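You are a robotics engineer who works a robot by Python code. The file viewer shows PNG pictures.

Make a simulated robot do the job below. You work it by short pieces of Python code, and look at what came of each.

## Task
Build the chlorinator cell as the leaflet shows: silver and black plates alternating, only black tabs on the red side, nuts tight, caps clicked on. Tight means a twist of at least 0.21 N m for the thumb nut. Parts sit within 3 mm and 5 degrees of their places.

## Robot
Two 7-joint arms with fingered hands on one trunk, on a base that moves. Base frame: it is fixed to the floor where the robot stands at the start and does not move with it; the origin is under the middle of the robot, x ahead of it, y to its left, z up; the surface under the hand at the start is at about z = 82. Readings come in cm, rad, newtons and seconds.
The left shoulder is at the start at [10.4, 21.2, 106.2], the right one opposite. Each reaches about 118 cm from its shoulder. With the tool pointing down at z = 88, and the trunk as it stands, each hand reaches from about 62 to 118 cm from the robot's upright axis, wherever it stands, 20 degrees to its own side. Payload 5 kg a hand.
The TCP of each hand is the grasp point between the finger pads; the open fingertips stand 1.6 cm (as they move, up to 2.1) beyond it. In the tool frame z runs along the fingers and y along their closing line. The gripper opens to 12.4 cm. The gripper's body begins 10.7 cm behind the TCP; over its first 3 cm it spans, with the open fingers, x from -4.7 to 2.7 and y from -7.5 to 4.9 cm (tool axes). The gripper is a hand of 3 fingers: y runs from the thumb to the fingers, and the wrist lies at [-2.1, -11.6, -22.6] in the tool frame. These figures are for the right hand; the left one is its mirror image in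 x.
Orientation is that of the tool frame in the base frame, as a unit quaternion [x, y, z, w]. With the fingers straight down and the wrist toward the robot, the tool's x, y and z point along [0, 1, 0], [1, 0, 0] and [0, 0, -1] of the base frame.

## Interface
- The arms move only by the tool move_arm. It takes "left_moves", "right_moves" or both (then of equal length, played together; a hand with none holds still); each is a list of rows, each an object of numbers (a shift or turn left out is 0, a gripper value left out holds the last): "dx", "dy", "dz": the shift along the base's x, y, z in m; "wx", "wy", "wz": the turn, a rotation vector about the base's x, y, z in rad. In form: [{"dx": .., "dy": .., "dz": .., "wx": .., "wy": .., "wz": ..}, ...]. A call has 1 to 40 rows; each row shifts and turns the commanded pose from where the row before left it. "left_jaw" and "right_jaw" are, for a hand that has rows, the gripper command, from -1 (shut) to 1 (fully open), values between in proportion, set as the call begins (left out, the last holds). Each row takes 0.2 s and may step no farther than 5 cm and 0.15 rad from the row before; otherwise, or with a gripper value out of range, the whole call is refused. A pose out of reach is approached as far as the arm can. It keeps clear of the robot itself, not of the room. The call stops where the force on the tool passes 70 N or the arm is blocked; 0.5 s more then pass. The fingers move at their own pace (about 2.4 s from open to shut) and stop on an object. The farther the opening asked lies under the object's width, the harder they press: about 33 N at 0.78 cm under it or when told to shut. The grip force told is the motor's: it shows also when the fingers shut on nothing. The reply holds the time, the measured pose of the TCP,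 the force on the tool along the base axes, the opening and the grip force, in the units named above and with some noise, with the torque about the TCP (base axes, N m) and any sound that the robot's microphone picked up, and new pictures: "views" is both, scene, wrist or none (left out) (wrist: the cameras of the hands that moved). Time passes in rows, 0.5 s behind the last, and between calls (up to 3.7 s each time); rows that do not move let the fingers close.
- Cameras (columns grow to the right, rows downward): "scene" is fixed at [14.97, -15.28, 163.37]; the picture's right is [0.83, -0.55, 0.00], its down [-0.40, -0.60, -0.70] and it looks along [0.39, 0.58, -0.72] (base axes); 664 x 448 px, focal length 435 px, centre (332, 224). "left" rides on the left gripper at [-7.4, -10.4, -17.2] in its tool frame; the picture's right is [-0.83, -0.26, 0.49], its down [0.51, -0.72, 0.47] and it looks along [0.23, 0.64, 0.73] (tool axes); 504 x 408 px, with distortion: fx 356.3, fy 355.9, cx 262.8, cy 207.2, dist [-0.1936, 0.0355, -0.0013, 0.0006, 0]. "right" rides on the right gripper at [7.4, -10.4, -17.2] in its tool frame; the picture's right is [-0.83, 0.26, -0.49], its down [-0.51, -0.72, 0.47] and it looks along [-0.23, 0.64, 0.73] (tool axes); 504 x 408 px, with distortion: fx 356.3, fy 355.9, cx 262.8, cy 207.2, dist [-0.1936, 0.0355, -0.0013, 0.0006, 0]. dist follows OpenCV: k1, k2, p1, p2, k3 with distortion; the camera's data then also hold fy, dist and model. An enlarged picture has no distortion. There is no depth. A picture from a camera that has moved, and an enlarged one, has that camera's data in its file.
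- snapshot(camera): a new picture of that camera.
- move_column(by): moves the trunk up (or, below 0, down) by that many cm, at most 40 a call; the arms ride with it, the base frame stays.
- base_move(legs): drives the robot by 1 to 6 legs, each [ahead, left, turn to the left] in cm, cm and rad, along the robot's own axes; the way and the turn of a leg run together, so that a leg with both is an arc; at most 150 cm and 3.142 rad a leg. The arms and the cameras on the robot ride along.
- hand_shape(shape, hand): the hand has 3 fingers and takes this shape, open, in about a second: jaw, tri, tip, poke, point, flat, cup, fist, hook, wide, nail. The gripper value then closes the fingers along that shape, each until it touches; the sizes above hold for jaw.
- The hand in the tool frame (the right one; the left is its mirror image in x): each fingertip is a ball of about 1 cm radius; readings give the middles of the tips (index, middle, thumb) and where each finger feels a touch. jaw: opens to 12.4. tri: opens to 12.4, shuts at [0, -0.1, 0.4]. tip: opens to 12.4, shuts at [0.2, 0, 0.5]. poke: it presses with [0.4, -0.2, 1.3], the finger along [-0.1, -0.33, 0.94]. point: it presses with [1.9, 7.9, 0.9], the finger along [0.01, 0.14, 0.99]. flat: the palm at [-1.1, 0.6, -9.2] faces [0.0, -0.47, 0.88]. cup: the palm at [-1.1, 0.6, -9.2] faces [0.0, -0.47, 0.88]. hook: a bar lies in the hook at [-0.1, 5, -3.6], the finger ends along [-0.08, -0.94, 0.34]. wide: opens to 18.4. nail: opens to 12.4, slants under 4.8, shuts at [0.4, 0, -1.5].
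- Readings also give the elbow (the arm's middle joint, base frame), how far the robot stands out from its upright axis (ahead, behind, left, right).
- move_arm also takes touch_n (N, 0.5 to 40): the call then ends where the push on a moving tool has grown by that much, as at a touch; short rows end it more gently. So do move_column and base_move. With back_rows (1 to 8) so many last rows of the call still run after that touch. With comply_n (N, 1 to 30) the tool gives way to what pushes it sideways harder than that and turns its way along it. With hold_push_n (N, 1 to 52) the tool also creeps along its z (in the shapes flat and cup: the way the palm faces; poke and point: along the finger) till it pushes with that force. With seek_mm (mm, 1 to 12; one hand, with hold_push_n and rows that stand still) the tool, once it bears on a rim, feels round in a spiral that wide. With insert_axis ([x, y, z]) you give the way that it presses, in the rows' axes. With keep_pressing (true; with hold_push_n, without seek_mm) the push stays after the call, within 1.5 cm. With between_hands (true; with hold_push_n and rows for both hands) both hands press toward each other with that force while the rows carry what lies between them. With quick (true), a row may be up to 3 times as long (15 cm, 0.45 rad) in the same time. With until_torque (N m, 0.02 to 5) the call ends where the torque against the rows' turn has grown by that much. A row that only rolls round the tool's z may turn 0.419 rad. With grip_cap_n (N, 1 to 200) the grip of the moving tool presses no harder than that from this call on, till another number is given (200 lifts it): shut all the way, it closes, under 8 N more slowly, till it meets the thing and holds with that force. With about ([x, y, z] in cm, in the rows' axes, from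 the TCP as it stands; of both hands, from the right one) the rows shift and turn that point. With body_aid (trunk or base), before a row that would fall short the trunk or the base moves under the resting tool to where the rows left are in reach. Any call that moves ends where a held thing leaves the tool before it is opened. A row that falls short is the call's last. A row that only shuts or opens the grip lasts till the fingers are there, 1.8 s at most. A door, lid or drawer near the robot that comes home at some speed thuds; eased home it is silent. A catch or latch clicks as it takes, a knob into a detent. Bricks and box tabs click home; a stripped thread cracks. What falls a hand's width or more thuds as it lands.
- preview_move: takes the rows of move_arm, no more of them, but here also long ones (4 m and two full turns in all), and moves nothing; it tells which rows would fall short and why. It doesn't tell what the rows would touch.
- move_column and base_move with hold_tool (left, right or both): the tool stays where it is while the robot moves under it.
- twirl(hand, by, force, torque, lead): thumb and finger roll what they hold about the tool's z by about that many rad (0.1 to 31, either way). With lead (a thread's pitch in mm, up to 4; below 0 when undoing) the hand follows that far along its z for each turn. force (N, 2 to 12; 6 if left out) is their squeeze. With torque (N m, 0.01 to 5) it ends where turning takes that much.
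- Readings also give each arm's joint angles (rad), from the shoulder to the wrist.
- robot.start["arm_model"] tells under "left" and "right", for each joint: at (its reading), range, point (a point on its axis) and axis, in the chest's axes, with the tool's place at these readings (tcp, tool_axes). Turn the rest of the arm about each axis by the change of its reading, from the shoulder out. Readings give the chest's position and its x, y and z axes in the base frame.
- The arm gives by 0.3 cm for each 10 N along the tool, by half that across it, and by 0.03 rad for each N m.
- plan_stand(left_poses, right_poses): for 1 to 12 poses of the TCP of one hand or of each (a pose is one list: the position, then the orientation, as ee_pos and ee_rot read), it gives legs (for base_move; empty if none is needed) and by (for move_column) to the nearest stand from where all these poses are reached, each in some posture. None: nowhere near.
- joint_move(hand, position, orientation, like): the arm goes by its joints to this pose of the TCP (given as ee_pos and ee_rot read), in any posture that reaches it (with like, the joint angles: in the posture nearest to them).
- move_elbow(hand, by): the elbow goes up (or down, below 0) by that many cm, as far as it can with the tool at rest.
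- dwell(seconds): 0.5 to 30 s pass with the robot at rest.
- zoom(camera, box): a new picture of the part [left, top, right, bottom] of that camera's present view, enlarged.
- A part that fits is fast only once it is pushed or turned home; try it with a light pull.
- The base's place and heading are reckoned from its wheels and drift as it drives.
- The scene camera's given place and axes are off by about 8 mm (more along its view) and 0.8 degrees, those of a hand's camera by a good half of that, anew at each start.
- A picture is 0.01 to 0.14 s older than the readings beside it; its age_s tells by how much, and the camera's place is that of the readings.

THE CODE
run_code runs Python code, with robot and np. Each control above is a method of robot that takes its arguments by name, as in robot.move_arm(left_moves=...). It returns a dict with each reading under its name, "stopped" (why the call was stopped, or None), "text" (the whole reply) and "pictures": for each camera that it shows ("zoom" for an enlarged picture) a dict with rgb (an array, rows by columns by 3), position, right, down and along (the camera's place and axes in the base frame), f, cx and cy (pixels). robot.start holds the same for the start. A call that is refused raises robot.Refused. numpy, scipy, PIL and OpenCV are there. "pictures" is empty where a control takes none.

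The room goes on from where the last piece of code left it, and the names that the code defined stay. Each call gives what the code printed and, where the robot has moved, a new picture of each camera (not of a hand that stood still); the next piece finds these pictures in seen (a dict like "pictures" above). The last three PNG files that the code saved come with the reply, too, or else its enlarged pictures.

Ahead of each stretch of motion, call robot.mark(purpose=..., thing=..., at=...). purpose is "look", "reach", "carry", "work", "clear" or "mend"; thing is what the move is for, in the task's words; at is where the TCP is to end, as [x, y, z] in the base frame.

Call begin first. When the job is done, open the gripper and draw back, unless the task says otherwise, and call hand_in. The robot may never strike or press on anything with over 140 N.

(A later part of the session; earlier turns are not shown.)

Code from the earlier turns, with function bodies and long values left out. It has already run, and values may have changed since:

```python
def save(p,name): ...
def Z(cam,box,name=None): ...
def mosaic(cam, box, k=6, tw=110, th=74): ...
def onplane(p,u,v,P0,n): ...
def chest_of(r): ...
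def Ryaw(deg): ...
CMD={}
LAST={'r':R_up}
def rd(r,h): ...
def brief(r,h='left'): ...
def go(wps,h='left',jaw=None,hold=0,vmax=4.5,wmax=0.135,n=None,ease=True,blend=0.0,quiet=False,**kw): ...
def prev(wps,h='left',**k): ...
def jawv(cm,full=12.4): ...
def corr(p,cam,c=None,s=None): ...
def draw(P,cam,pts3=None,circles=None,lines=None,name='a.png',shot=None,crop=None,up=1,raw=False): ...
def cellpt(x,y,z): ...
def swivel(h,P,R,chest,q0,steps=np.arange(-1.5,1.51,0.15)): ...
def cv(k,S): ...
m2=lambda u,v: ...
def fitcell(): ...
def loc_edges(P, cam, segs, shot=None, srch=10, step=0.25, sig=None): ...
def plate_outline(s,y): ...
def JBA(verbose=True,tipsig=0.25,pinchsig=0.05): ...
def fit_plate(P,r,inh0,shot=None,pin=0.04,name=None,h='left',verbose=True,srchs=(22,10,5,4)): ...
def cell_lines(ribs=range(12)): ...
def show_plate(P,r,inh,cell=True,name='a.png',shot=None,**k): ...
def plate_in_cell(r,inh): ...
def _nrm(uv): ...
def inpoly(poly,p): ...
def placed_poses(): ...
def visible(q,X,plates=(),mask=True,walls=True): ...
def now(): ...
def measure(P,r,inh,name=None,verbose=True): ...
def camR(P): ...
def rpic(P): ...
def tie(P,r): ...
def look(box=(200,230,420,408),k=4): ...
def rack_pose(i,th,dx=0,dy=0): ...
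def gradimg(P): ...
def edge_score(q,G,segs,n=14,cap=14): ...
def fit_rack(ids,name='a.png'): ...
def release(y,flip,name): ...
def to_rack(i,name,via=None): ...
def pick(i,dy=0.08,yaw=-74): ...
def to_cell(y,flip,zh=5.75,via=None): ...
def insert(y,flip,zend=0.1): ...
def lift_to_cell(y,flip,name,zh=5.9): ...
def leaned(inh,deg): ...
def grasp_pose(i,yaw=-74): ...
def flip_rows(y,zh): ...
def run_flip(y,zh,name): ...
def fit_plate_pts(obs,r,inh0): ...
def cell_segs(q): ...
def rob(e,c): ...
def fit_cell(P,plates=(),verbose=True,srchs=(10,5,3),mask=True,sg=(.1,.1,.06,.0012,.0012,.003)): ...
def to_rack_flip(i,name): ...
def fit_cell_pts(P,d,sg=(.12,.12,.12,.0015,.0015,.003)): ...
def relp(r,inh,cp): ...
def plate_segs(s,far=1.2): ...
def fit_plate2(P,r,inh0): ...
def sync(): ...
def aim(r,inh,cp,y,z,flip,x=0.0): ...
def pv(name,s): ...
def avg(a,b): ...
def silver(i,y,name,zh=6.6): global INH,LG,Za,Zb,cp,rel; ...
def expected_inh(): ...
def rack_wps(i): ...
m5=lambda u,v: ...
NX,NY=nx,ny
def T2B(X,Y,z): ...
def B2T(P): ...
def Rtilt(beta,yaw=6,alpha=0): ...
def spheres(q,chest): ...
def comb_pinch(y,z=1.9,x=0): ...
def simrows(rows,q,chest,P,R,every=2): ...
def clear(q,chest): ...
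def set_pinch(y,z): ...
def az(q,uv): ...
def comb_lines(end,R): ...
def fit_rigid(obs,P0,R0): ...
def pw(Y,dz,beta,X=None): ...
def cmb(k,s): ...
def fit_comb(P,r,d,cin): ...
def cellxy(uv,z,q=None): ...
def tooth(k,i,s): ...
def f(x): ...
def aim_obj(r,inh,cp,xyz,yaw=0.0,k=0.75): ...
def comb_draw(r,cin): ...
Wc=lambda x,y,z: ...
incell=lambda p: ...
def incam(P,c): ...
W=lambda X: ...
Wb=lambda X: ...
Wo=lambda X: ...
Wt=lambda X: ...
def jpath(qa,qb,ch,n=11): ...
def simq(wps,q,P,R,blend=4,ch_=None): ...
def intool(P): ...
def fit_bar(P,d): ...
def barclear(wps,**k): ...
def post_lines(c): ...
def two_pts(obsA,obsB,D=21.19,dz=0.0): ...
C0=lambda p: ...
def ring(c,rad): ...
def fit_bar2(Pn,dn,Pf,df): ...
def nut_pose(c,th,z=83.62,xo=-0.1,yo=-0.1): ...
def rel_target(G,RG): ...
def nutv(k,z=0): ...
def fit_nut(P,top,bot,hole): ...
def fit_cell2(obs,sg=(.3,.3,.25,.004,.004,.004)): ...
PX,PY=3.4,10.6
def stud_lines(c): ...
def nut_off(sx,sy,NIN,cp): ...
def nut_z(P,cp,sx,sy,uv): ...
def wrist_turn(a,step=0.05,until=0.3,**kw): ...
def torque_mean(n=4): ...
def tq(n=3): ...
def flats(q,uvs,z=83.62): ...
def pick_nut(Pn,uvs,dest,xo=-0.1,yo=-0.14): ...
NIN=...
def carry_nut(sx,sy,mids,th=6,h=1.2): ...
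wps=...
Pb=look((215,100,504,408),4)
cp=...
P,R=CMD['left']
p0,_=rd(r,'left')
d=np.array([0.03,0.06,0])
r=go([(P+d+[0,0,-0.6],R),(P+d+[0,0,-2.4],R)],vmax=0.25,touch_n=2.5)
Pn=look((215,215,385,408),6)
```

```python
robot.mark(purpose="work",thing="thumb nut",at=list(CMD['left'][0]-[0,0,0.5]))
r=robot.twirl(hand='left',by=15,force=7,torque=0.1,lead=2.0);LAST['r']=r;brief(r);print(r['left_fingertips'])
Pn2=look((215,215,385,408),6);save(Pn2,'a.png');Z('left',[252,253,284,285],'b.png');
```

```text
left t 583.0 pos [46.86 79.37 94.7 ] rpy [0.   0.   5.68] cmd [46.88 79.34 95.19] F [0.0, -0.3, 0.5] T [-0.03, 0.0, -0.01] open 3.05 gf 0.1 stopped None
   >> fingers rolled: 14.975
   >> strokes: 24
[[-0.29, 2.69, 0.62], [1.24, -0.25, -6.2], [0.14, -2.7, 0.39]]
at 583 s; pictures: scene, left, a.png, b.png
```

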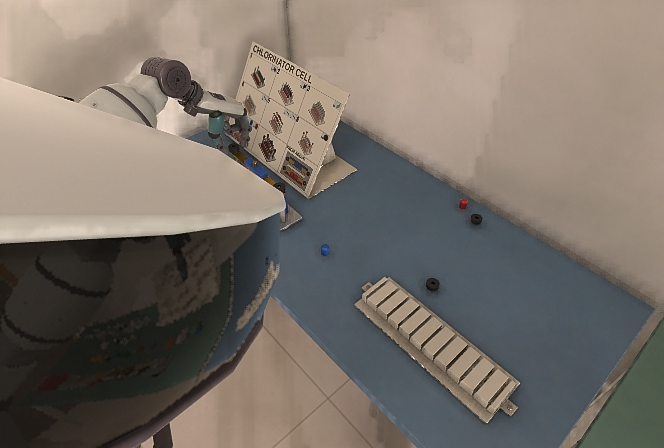

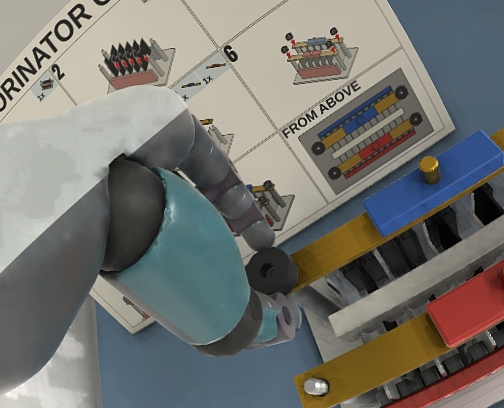

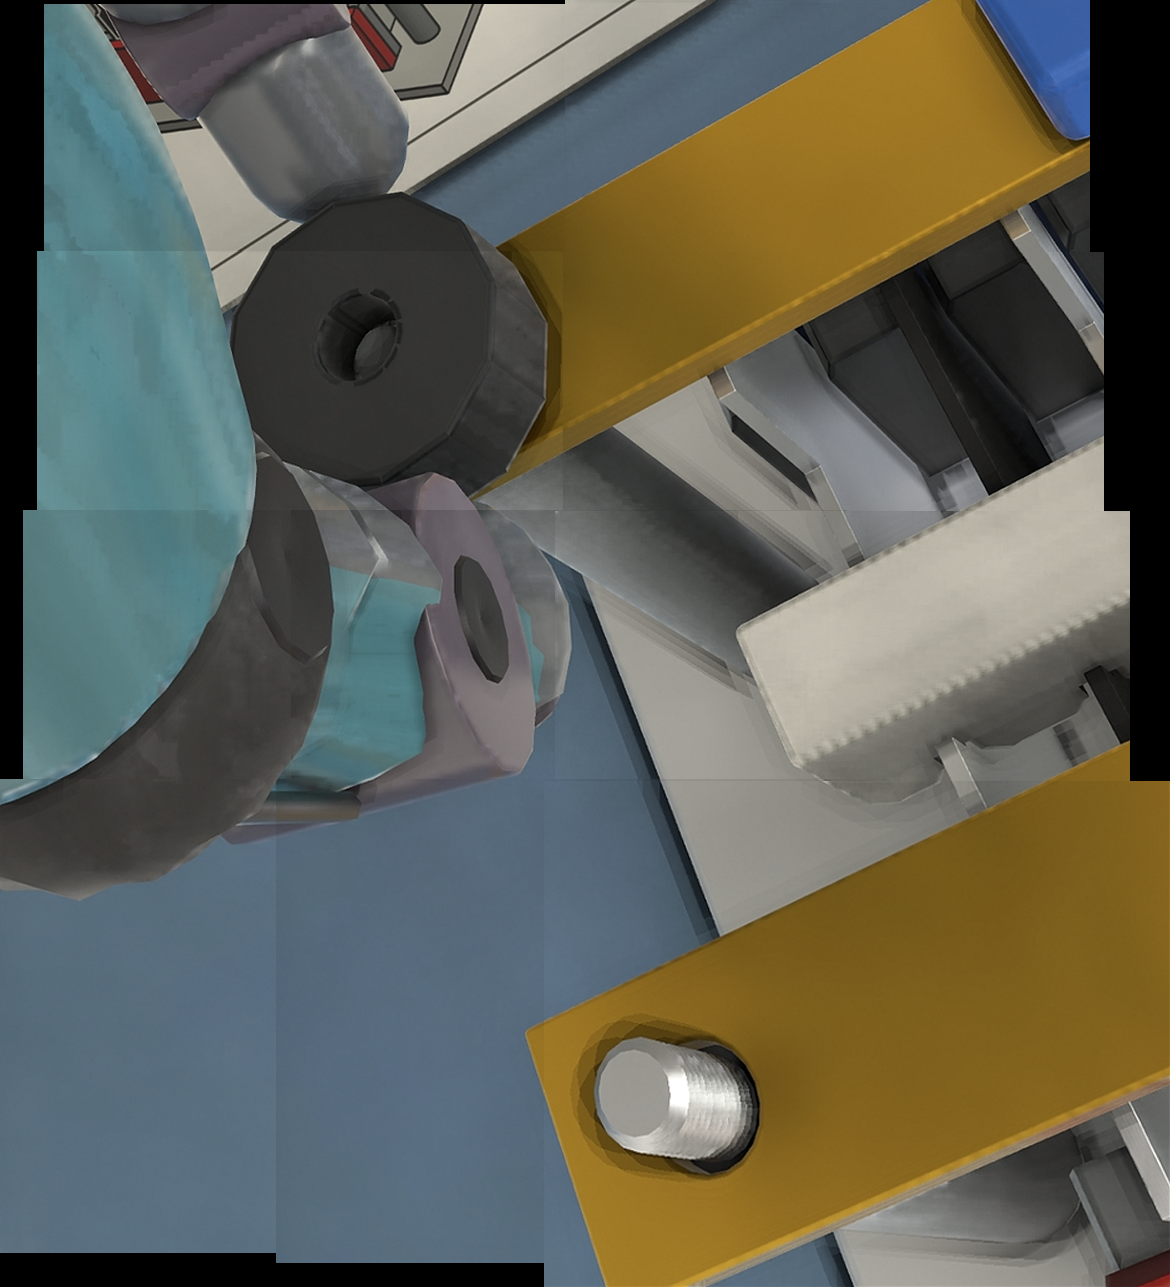

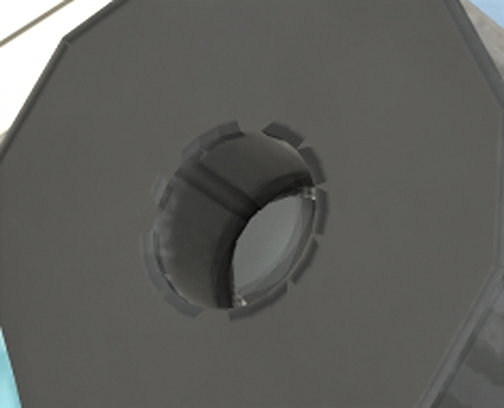

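```python
r=robot.twirl(hand='left',by=2.5,force=7,torque=0.1,lead=2.0);LAST['r']=r;brief(r);print(r['left_fingertips'])
Pn2=look((215,215,385,408),6);save(Pn2,'a.png');Z('left',[252,253,284,285],'b.png');
```

```text
left t 601.7 pos [46.85 79.34 94.74] rpy [0.   0.   5.68] cmd [46.88 79.34 95.19] F [0.3, -0.3, 0.7] T [-0.02, 0.03, -0.02] open 3.07 gf 0.1 stopped None
   >> fingers rolled: 2.478
   >> strokes: 8
[[-0.19, 2.53, 0.57], [1.23, -0.38, -6.14], [0.03, -2.86, 0.42]]
at 602 s; pictures: scene, a.png, b.png
```

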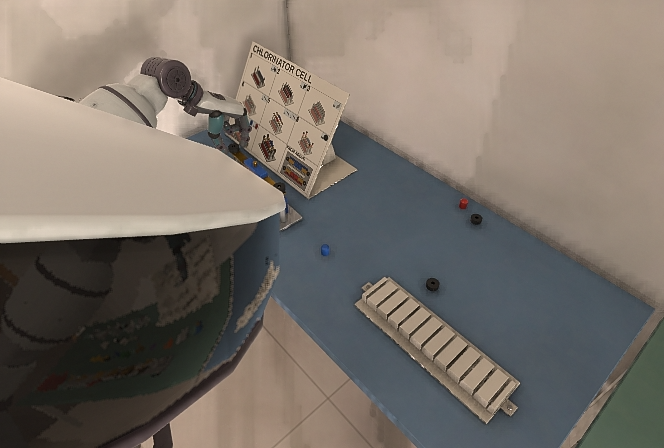

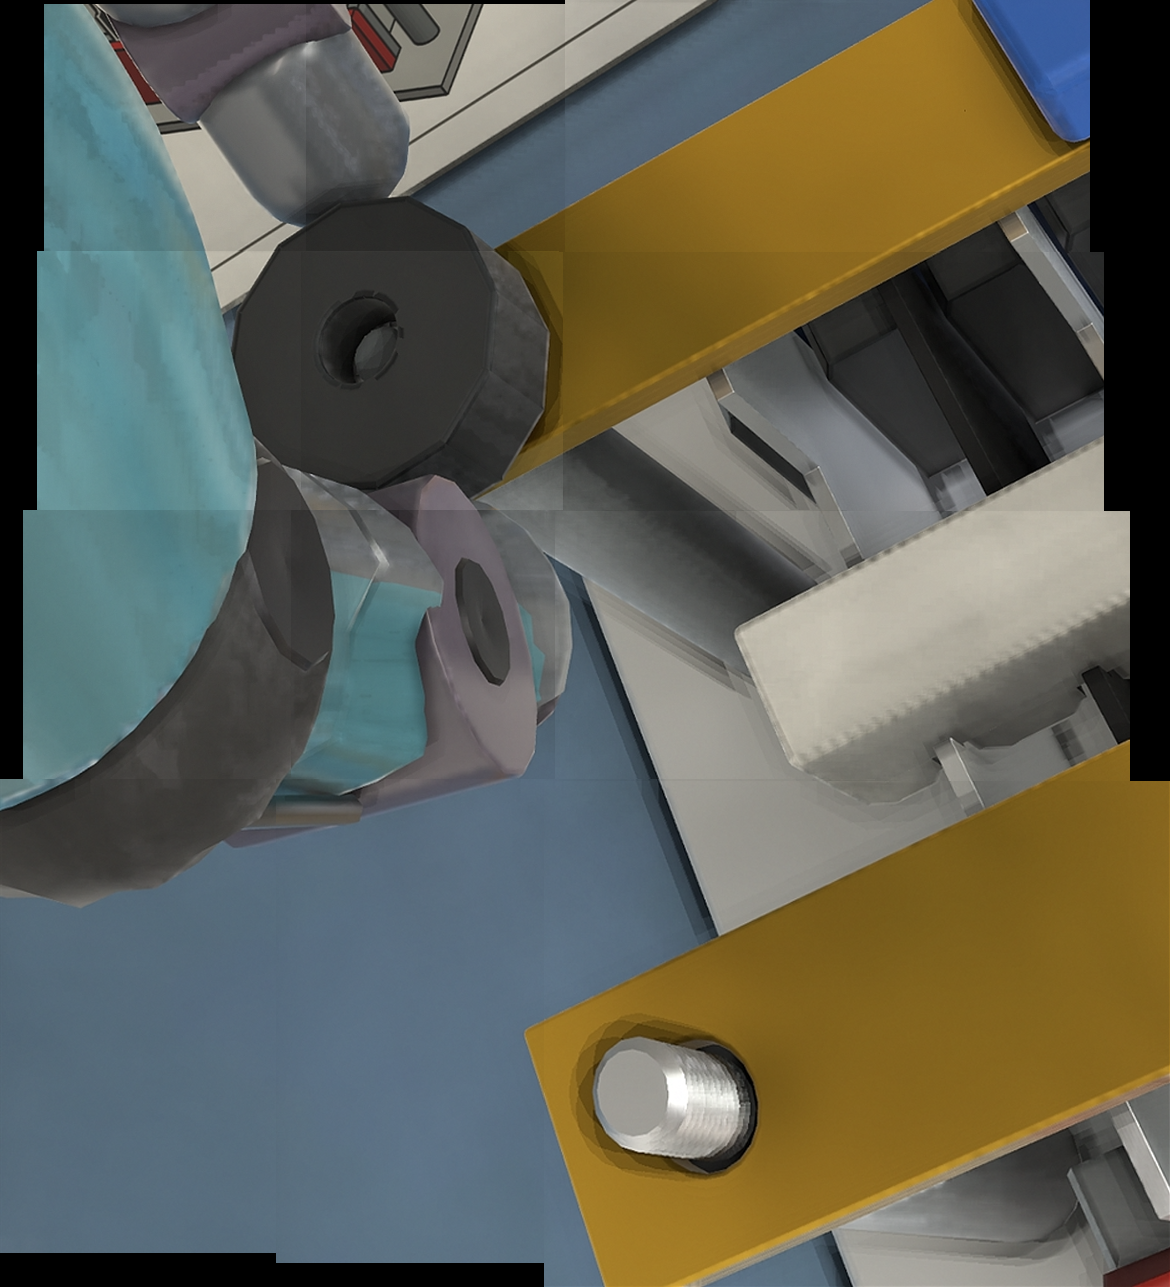

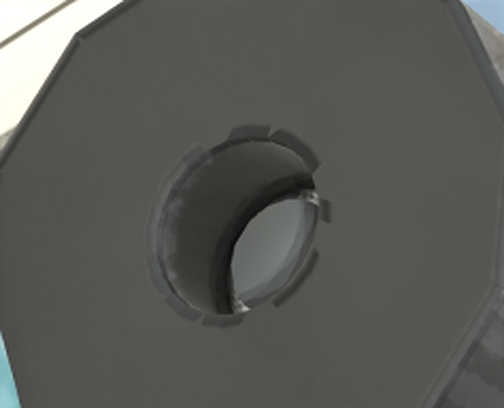

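```python
S=robot.snapshot(camera='scene')['pictures']['scene'];qs=corr(S,'scene')
Xc=onplane(qs,288,30,np.array([103*NX[0],103*NX[1],0]),np.array([NX[0],NX[1],0.]));print('room corner',Xc)
sync();P,R=CMD['left']
r=go([(P,R)],jaw=-1,n=1,hold=2,grip_cap_n=19)
r=wrist_turn(-1.0,step=0.04,until=0.31)
tq(2)
Pn2=look((215,215,385,408),6);save(Pn2,'a.png')
```

```text
room corner [ 86.849 118.181 103.182]
left t 603.4 pos [46.86 79.38 94.69] rpy [-0.01 -0.16  5.75] cmd [46.85 79.34 94.74] F [0.3, 1.2, 0.8] T [0.0, -0.05, 0.03] open 2.21 gf 18.8 stopped None
   >> left_touch: [[-0.22, 1.44, 0.52], -, [-0.06, -1.35, 0.28]]
   >> left joints allow a turn about the tool's z of: [2.793, -2.967]
left t 610.8 pos [46.86 79.32 94.71] rpy [  0.1   -0.05 -41.95] cmd [46.86 79.32 94.71] F [1.1, -1.8, 0.6] T [0.0, -0.02, 0.25] open 2.06 gf 18.6 stopped stopped in row 23 (left hand): the torque grew by the amount asked; the commanded pose is now the measured one
   >> left_touch: [[-0.22, 1.45, 0.51], -, [0.15, -1.42, 0.44]]
   >> left joints allow a turn about the tool's z of: [1.92, -3.84]
   >> stopped in row 23 (left hand): the torque grew by the amount asked; the commanded pose is now the measured one
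[[-0.2, 2.12, 0.53], [1.36, -0.32, -7.03], [-0.02, -2.17, 0.43]]
T [-0.005 -0.02   0.3  ] [0.33 0.27] F [-1.4 -1.8 -0.2]
at 612 s; pictures: scene, left, a.png
```

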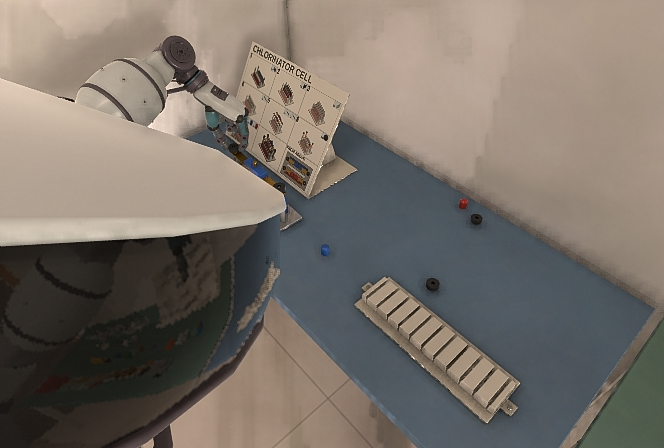

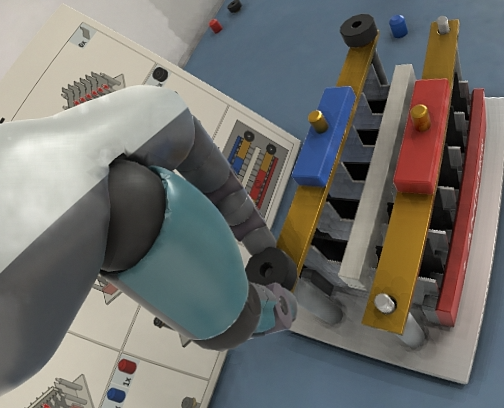

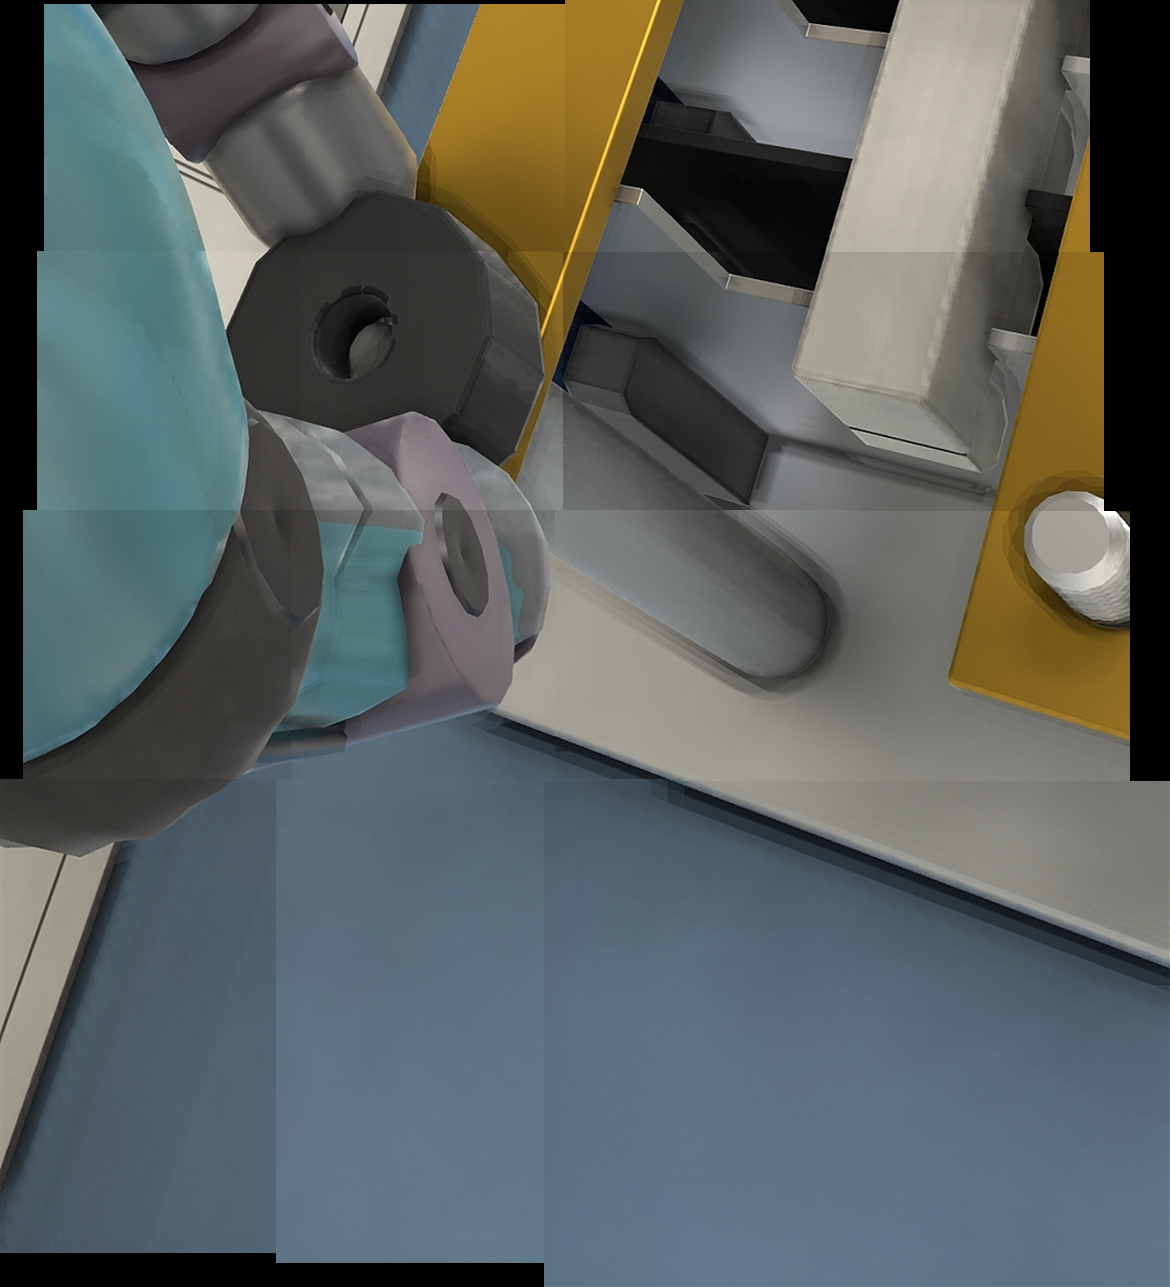

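```python
Ps=mosaic('scene',[460,206,492,232],24);save(Ps,'a.png')
P,R=CMD['left'];r=LAST['r'];q0=np.array(r['left_joint angles']);ch=chest_of(r);print(q0,r['left_elbow'])
Cn=np.array([91.05,30.0,83.73])
for th in (-15,-30,-45,-60):
    wps=[(P+[0,0,5],R),(np.array([52,62,99.]),Ryaw(-35)),(np.array([62,48,97.5]),Ryaw(-35)),(Cn+[-4,1,9],Ryaw(th)),(Cn,Ryaw(th))]
    qe=simq(wps,q0,P,R,blend=3);print(th,clear(qe,ch))
```

```text
[ 0.056  1.126  0.613  1.319  1.686 -1.487 -1.201] [2.36, 65.11, 112.17]
  end q [ 1.13  0.52 -0.57  1.17  0.77 -1.06 -0.02] elbow [ 37.  43. 103.] min clear leaf/wall/table/cell [11.1  2.4  3.9  4. ] margin 0.48 max step 0.19 rows 20
-15 leaf 17.8 fore18 | wall 2.4 pip | table 3.9 pip | cell 5.5 fore42
  end q [ 1.17  0.52 -0.57  1.08  0.98 -1.07 -0.39] elbow [ 38.  43. 104.] min clear leaf/wall/table/cell [11.1  2.8  3.9  4.3] margin 0.48 max step 0.19 rows 20
-30 leaf 16.2 fore18 | wall 2.8 palm2 | table 3.9 pip | cell 6.0 fore42
  end q [ 1.23  0.49 -0.57  0.94  1.16 -1.14 -0.76] elbow [ 40.  42. 106.] min clear leaf/wall/table/cell [11.1  2.9  3.9  4.3] margin 0.48 max step 0.19 rows 20
-45 leaf 15.2 fore18 | wall 2.9 palm2 | table 3.9 pip | cell 7.6 fore42
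  end q [ 1.32  0.45 -0.59  0.76  1.29 -1.26 -1.11] elbow [ 43.  40. 109.] min clear leaf/wall/table/cell [11.1  3.1  3.9  4.3] margin 0.48 max step 0.19 rows 20
-60 leaf 15.0 fore18 | wall 3.1 palm2 | table 3.9 pip | cell 10.7 fore42
at 612 s; pictures: a.png
```

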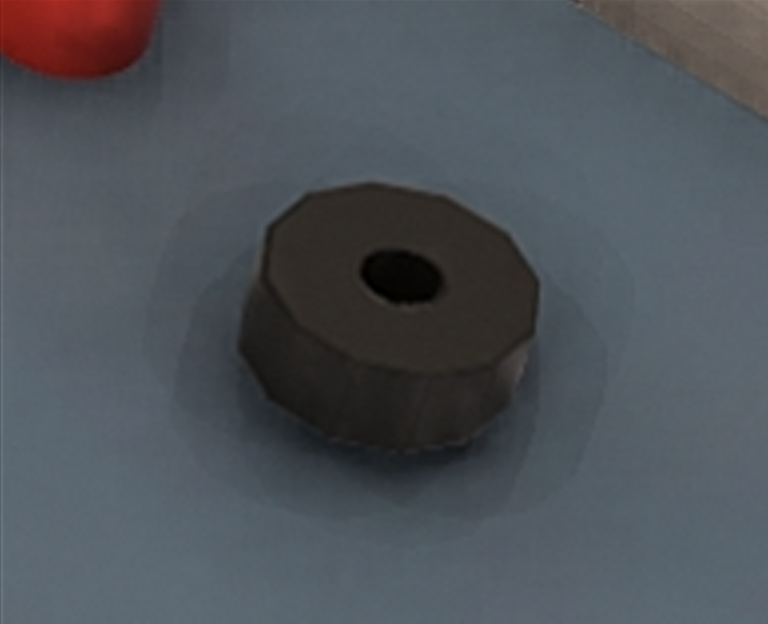

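```python
cC,fC=flats(corr(Ps,'scene'),[(372,181),(446,195),(509,232),(540,285),(533,335),(308,193),(267,226)])
th=-38+((fC+38+15)%30-15);print(th)
G,RG=nut_pose(cC+[0.03,0.1],th,z=83.75)
robot.mark(purpose="clear",thing="thumb nut",at=list(P+[0,0,5]))
r=go([(P,R)],jaw=jawv(4.2),n=1,hold=1,quiet=True)
robot.mark(purpose="reach",thing="thumb nut",at=list(G))
wps=[(P+[0,0,5.5],R),(np.array([52,62,99.5]),Ryaw(-36)),(np.array([62,48,97.5]),Ryaw(-35)),(G+[-4,1,9],RG),(G+[0,0,4.5],RG),(G+[0,0,1.9],RG)]
qe=simq(wps,q0,P,R,blend=2.5)
r=go(wps,blend=2.5,vmax=4.2)
q1=np.array(r['left_joint angles']);print(q1,r['left_elbow'],clear(q1,chest_of(r)))
Pn=look((235,225,335,335),7);save(Pn,'a.png')
```

```text
centre [91.046 30.016] flat normal 8.5 res [-0.    0.    0.01 -0.01  0.   -0.01  0.  ]
-51.48598062404197
  end q [ 1.28  0.49 -0.58  0.89  1.23 -1.21 -0.89] elbow [ 42.  42. 108.] min clear leaf/wall/table/cell [11.3  2.8  5.8  4.3] margin 0.48 max step 0.19 rows 20
left t 618.2 pos [91.2  30.16 85.99] rpy [  0.18  -0.18 -52.3 ] cmd [91.217 30.1   85.65 ] F [-0.7, 0.0, 0.9] T [0.03, 0.02, 0.03] open 4.39 gf 0.1 stopped None
   >> left joints allow a turn about the tool's z of: [0.524, -2.793]
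[ 1.269  0.468 -0.527  0.887  1.194 -1.236 -0.915] [41.87, 41.11, 107.22] leaf 15.1 fore18 | wall 2.8 palm2 | table 5.9 pip | cell 9.1 fore42
at 618 s; pictures: scene, left, a.png
```

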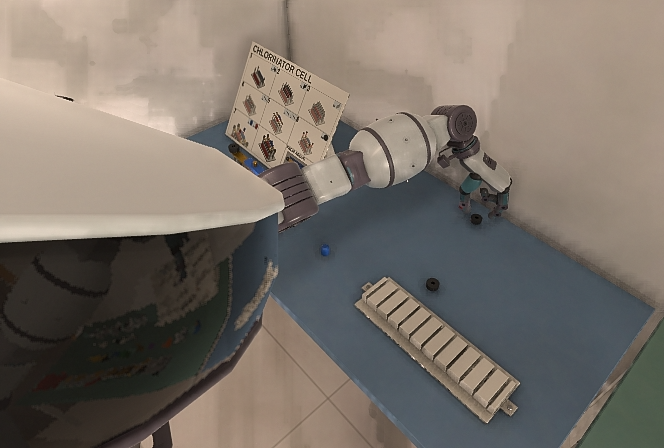

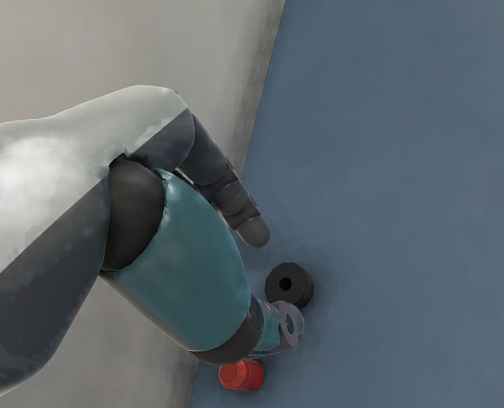

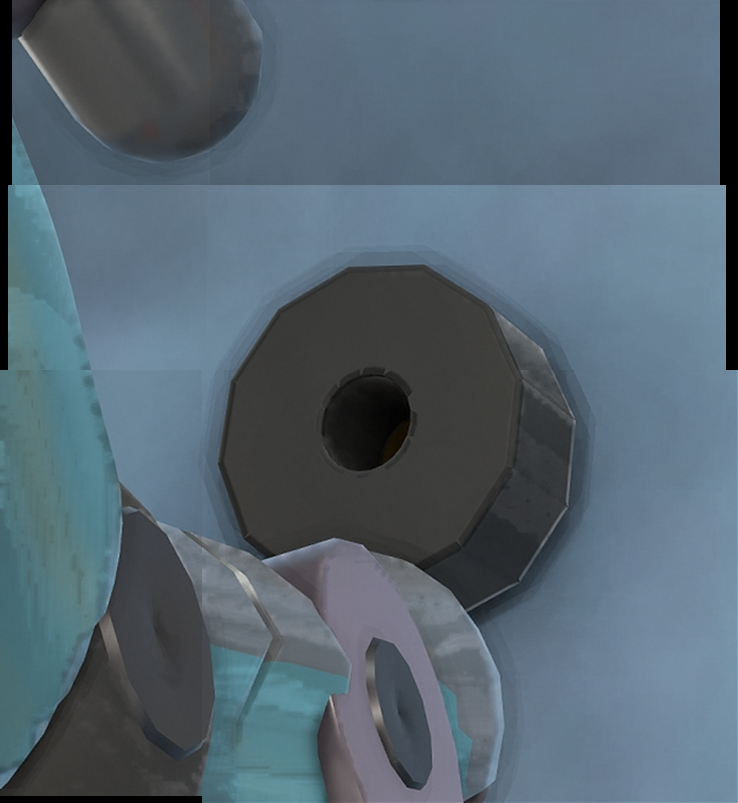

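```python
def pick_nut(Pn,uvs,dest,xo=-0.1,yo=-0.12,z=83.8):
    c,f=flats(corr(Pn,'left'),uvs);pt,Rt=rd(LAST['r'],'left');th0=np.degrees(np.arctan2(Rt[1,1],Rt[0,1]));th=th0+((f-th0+15)%30-15)
    G,RG=nut_pose(c,th,z=z,xo=xo,yo=yo);Pg,Rg=rel_target(G,RG);print('shift',G-pt,th)
    r=go([(Pg,Rg)],vmax=0.7,touch_n=4)
    P,R=CMD['left'];onT='left_touch' in r['text']
    r=go([(P+[0,0,0.1 if (r['stopped'] or onT) else 0],R)],jaw=-1,n=1,hold=5,grip_cap_n=6)
    if 2.1<r['left_opening']<3.2:
        robot.mark(purpose="carry",thing="thumb nut",at=list(dest))
        r=go([(P+[0,0,3.0],R)],vmax=1.5)
    return r
r=pick_nut(Pn,[(348,267),(425,265),(490,304),(523,380),(512,470),(461,544),(279,311),(232,382),(219,464),(244,537)],cellpt(-3.4,10.6,12.3))
Pn=look((215,215,325,345),6);save(Pn,'a.png')
```

```text
centre [90.97  30.188] flat normal 9.2 res [ 0.   -0.01  0.01  0.01  0.   -0.01 -0.01 -0.    0.01  0.  ]
shift [-0.077 -0.002 -2.19 ] -50.7604847333065
left t 619.8 pos [91.17 30.07 83.62] rpy [ -0.22   0.08 -50.99] cmd [91.14  30.099 83.46 ] F [0.0, 0.6, 1.5] T [-0.03, -0.05, -0.03] open 4.37 gf 0.0 stopped None
   >> left_touch: [[-0.55, 3.27, 1.59], -, -]
   >> left joints allow a turn about the tool's z of: [0.349, -2.793]
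left t 621.5 pos [91.15 30.09 83.65] rpy [ -0.22   0.08 -50.99] cmd [91.14  30.099 83.56 ] F [0.5, 0.7, 0.7] T [-0.05, 0.02, 0.03] open 2.62 gf 6.1 stopped None
   >> left_touch: [[-0.31, 1.55, 0.66], -, [0.06, -1.46, 0.26]]
   >> left joints allow a turn about the tool's z of: [0.349, -2.793]
left t 622.8 pos [91.25 30.04 86.57] rpy [ -0.22   0.08 -50.99] cmd [91.14  30.099 86.46 ] F [0.7, 0.2, -0.2] T [-0.02, 0.02, -0.01] open 2.5 gf 6.1 stopped None
   >> left_touch: [[-0.34, 1.44, 0.49], -, [0.18, -1.52, 0.32]]
   >> left joints allow a turn about the tool's z of: [0.524, -2.793]
at 623 s; pictures: scene, left, a.png
```

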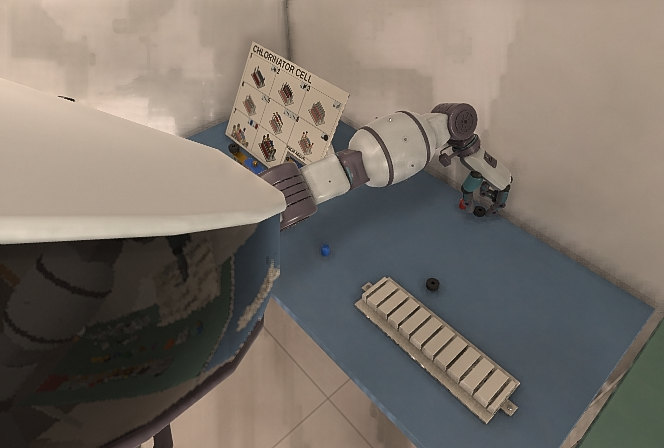

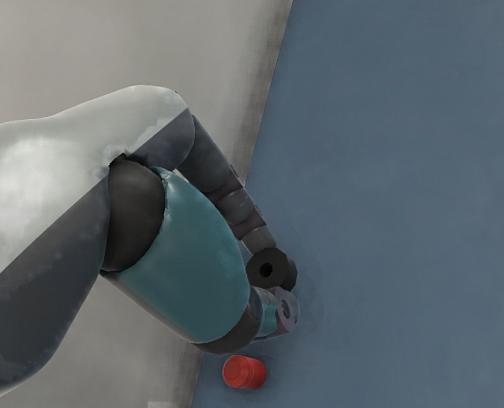

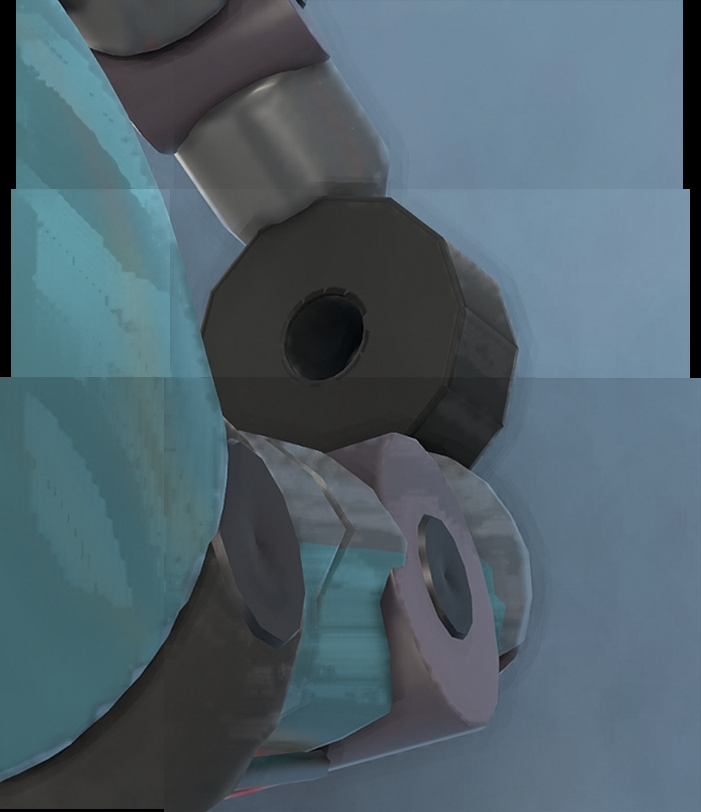

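```python
NIN=fit_nut(Pn,{0:(324,196),1:(390,198),2:(445,238),3:(466,307),4:(450,386),10:(213,292),11:(260,230)},{2:(498,280),3:(518,348),4:(504,428)},(324,337))
wps=carry_nut(-1,1,[(np.array([82,32,93.]),Ryaw(-42)),(np.array([56,50,99.]),Ryaw(-15)),(np.array([43,68,99.7]),Ryaw(4))])
prev(wps,blend=2.5)
```

```text
res [ 0.9  0.1  1.9 -0.2 -0.9 -0.7  0.1 -0.4 -0.5  1.6 -0.9  0.3 -0.1  0.6 -1.3  0.6  1.1  0.1 -0.1 -1.6 -0.3 -0.3 -0. ]
nut top in tool [-0.114 -0.016  0.048] [-0.2  0.5 -3. ] bottom [-0.119 -0.03   1.688]
[40.186 78.51  96.957]
  end q [-0.26  0.89  1.    1.77  1.24 -1.28 -0.29] elbow [ -9.  60. 107.] min clear leaf/wall/table/cell [13.7  3.9  7.4  3.9] margin 0.44 max step 0.24 rows 20
every row is in reach
left fingertips at the last pose, as now bent (base frame): [[42.5, 78.5, 96.5], [39.8, 79.7, 104.1], [38.0, 78.3, 96.7]]
at 623 s; pictures: scene
```

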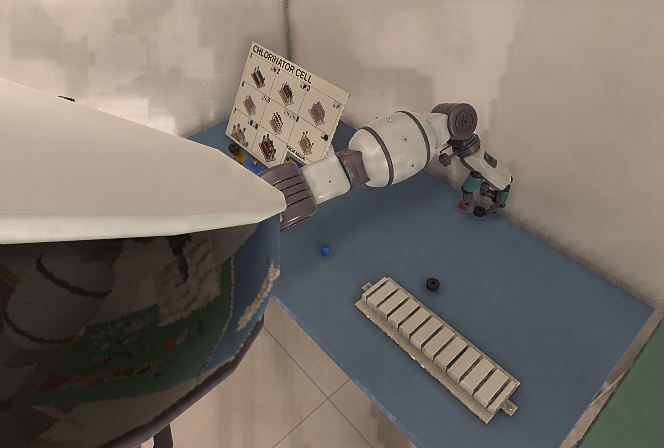

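```python
r=go(wps,blend=2.5,vmax=4.2,hold=1)
print(r['left_joint angles'],r['left_elbow'])
Pb=look((215,100,504,408),4);save(Pb,'a.png')
Pn=look((250,230,400,380),7);save(Pn,'b.png')
```

```text
left t 627.7 pos [40.39 78.58 97.13] rpy [-0.08 -0.08  5.35] cmd [40.186 78.51  96.957] F [-0.2, 0.5, 0.5] T [-0.03, 0.02, -0.04] open 2.49 gf 6.1 stopped None
   >> left_touch: [[-0.27, 1.48, 0.52], -, [0.05, -1.45, 0.25]]
   >> left joints allow a turn about the tool's z of: [2.793, -1.745]
[-0.173, 0.853, 0.988, 1.765, 1.203, -1.347, -0.33] [-7.59, 59.01, 105.01]
at 628 s; pictures: scene, left, a.png, b.png
```

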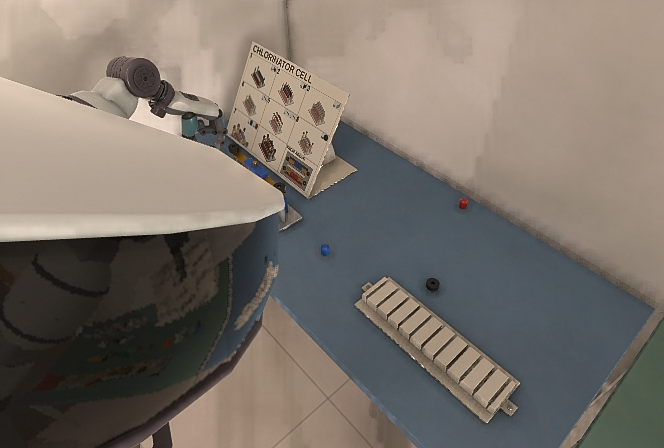

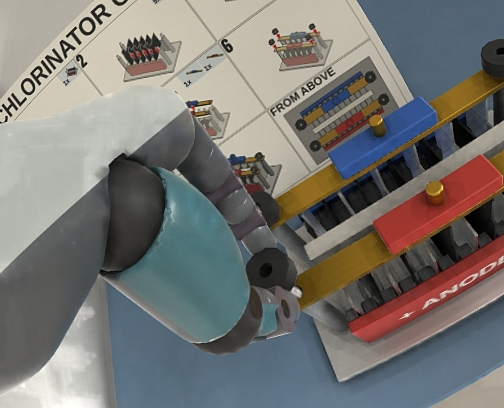

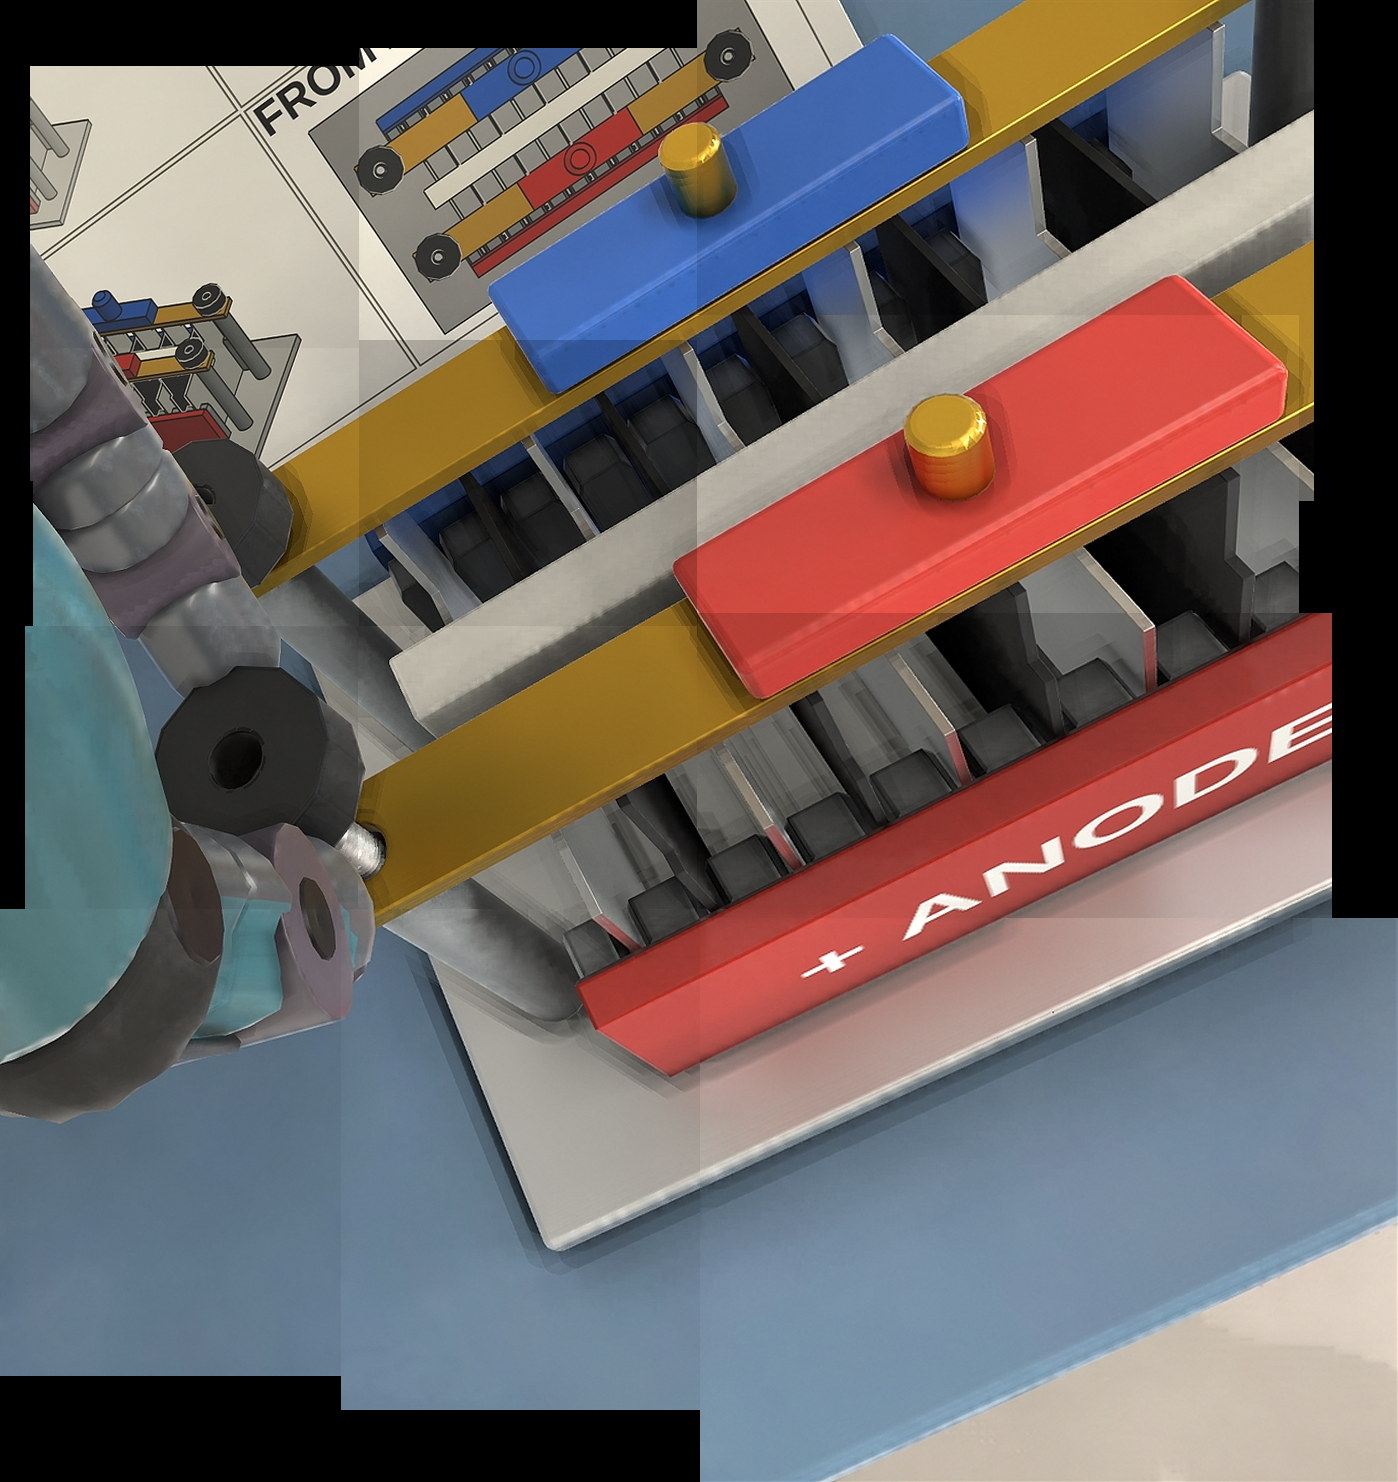

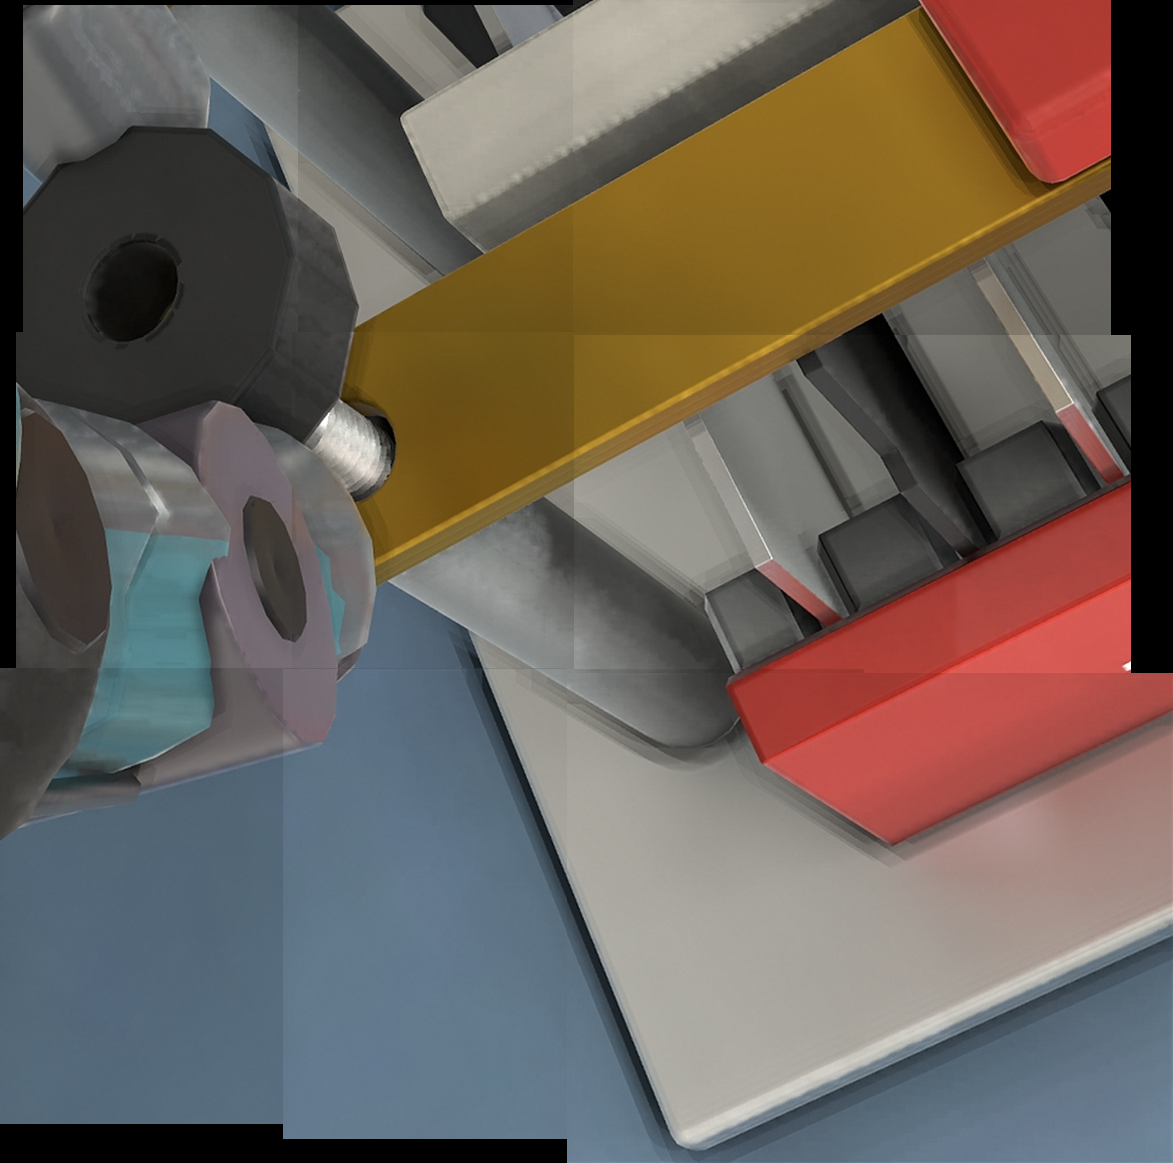

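```python
cp=fit_cell2([(Pn,[((-PX,PY,9.93),(350,449))],2),(Pn,[((-PX,PY,0),(690,682)),((-5.275,9.154,5.0),(727,686)),((-6.1,9.154,5.0),(763,763)),((-6.1,9.154,0),(893,845))],6),(Pb,[((PX,PY,11.7),(202,493)),((PX,0,12.39),(690,146)),((-PX+0.05,0,12.39),(945,422))],4)])
draw(Pn,'left',lines=stud_lines(cp),name='a.png')
e=nut_off(-1,1,NIN,cp)
```

```text
[-1.1 -0.3 -0.  -0.   1.3 -0.7  1.3 -0.7  1.4 -0.  -2.   2.5  2.3  0.8  0.2  1.3]
cell shift [0.108 0.095 0.191] [1.839 0.329 1.199]
stud - nut bottom (base) [-0.114  0.012 -1.162]
at 628 s; pictures: a.png
```

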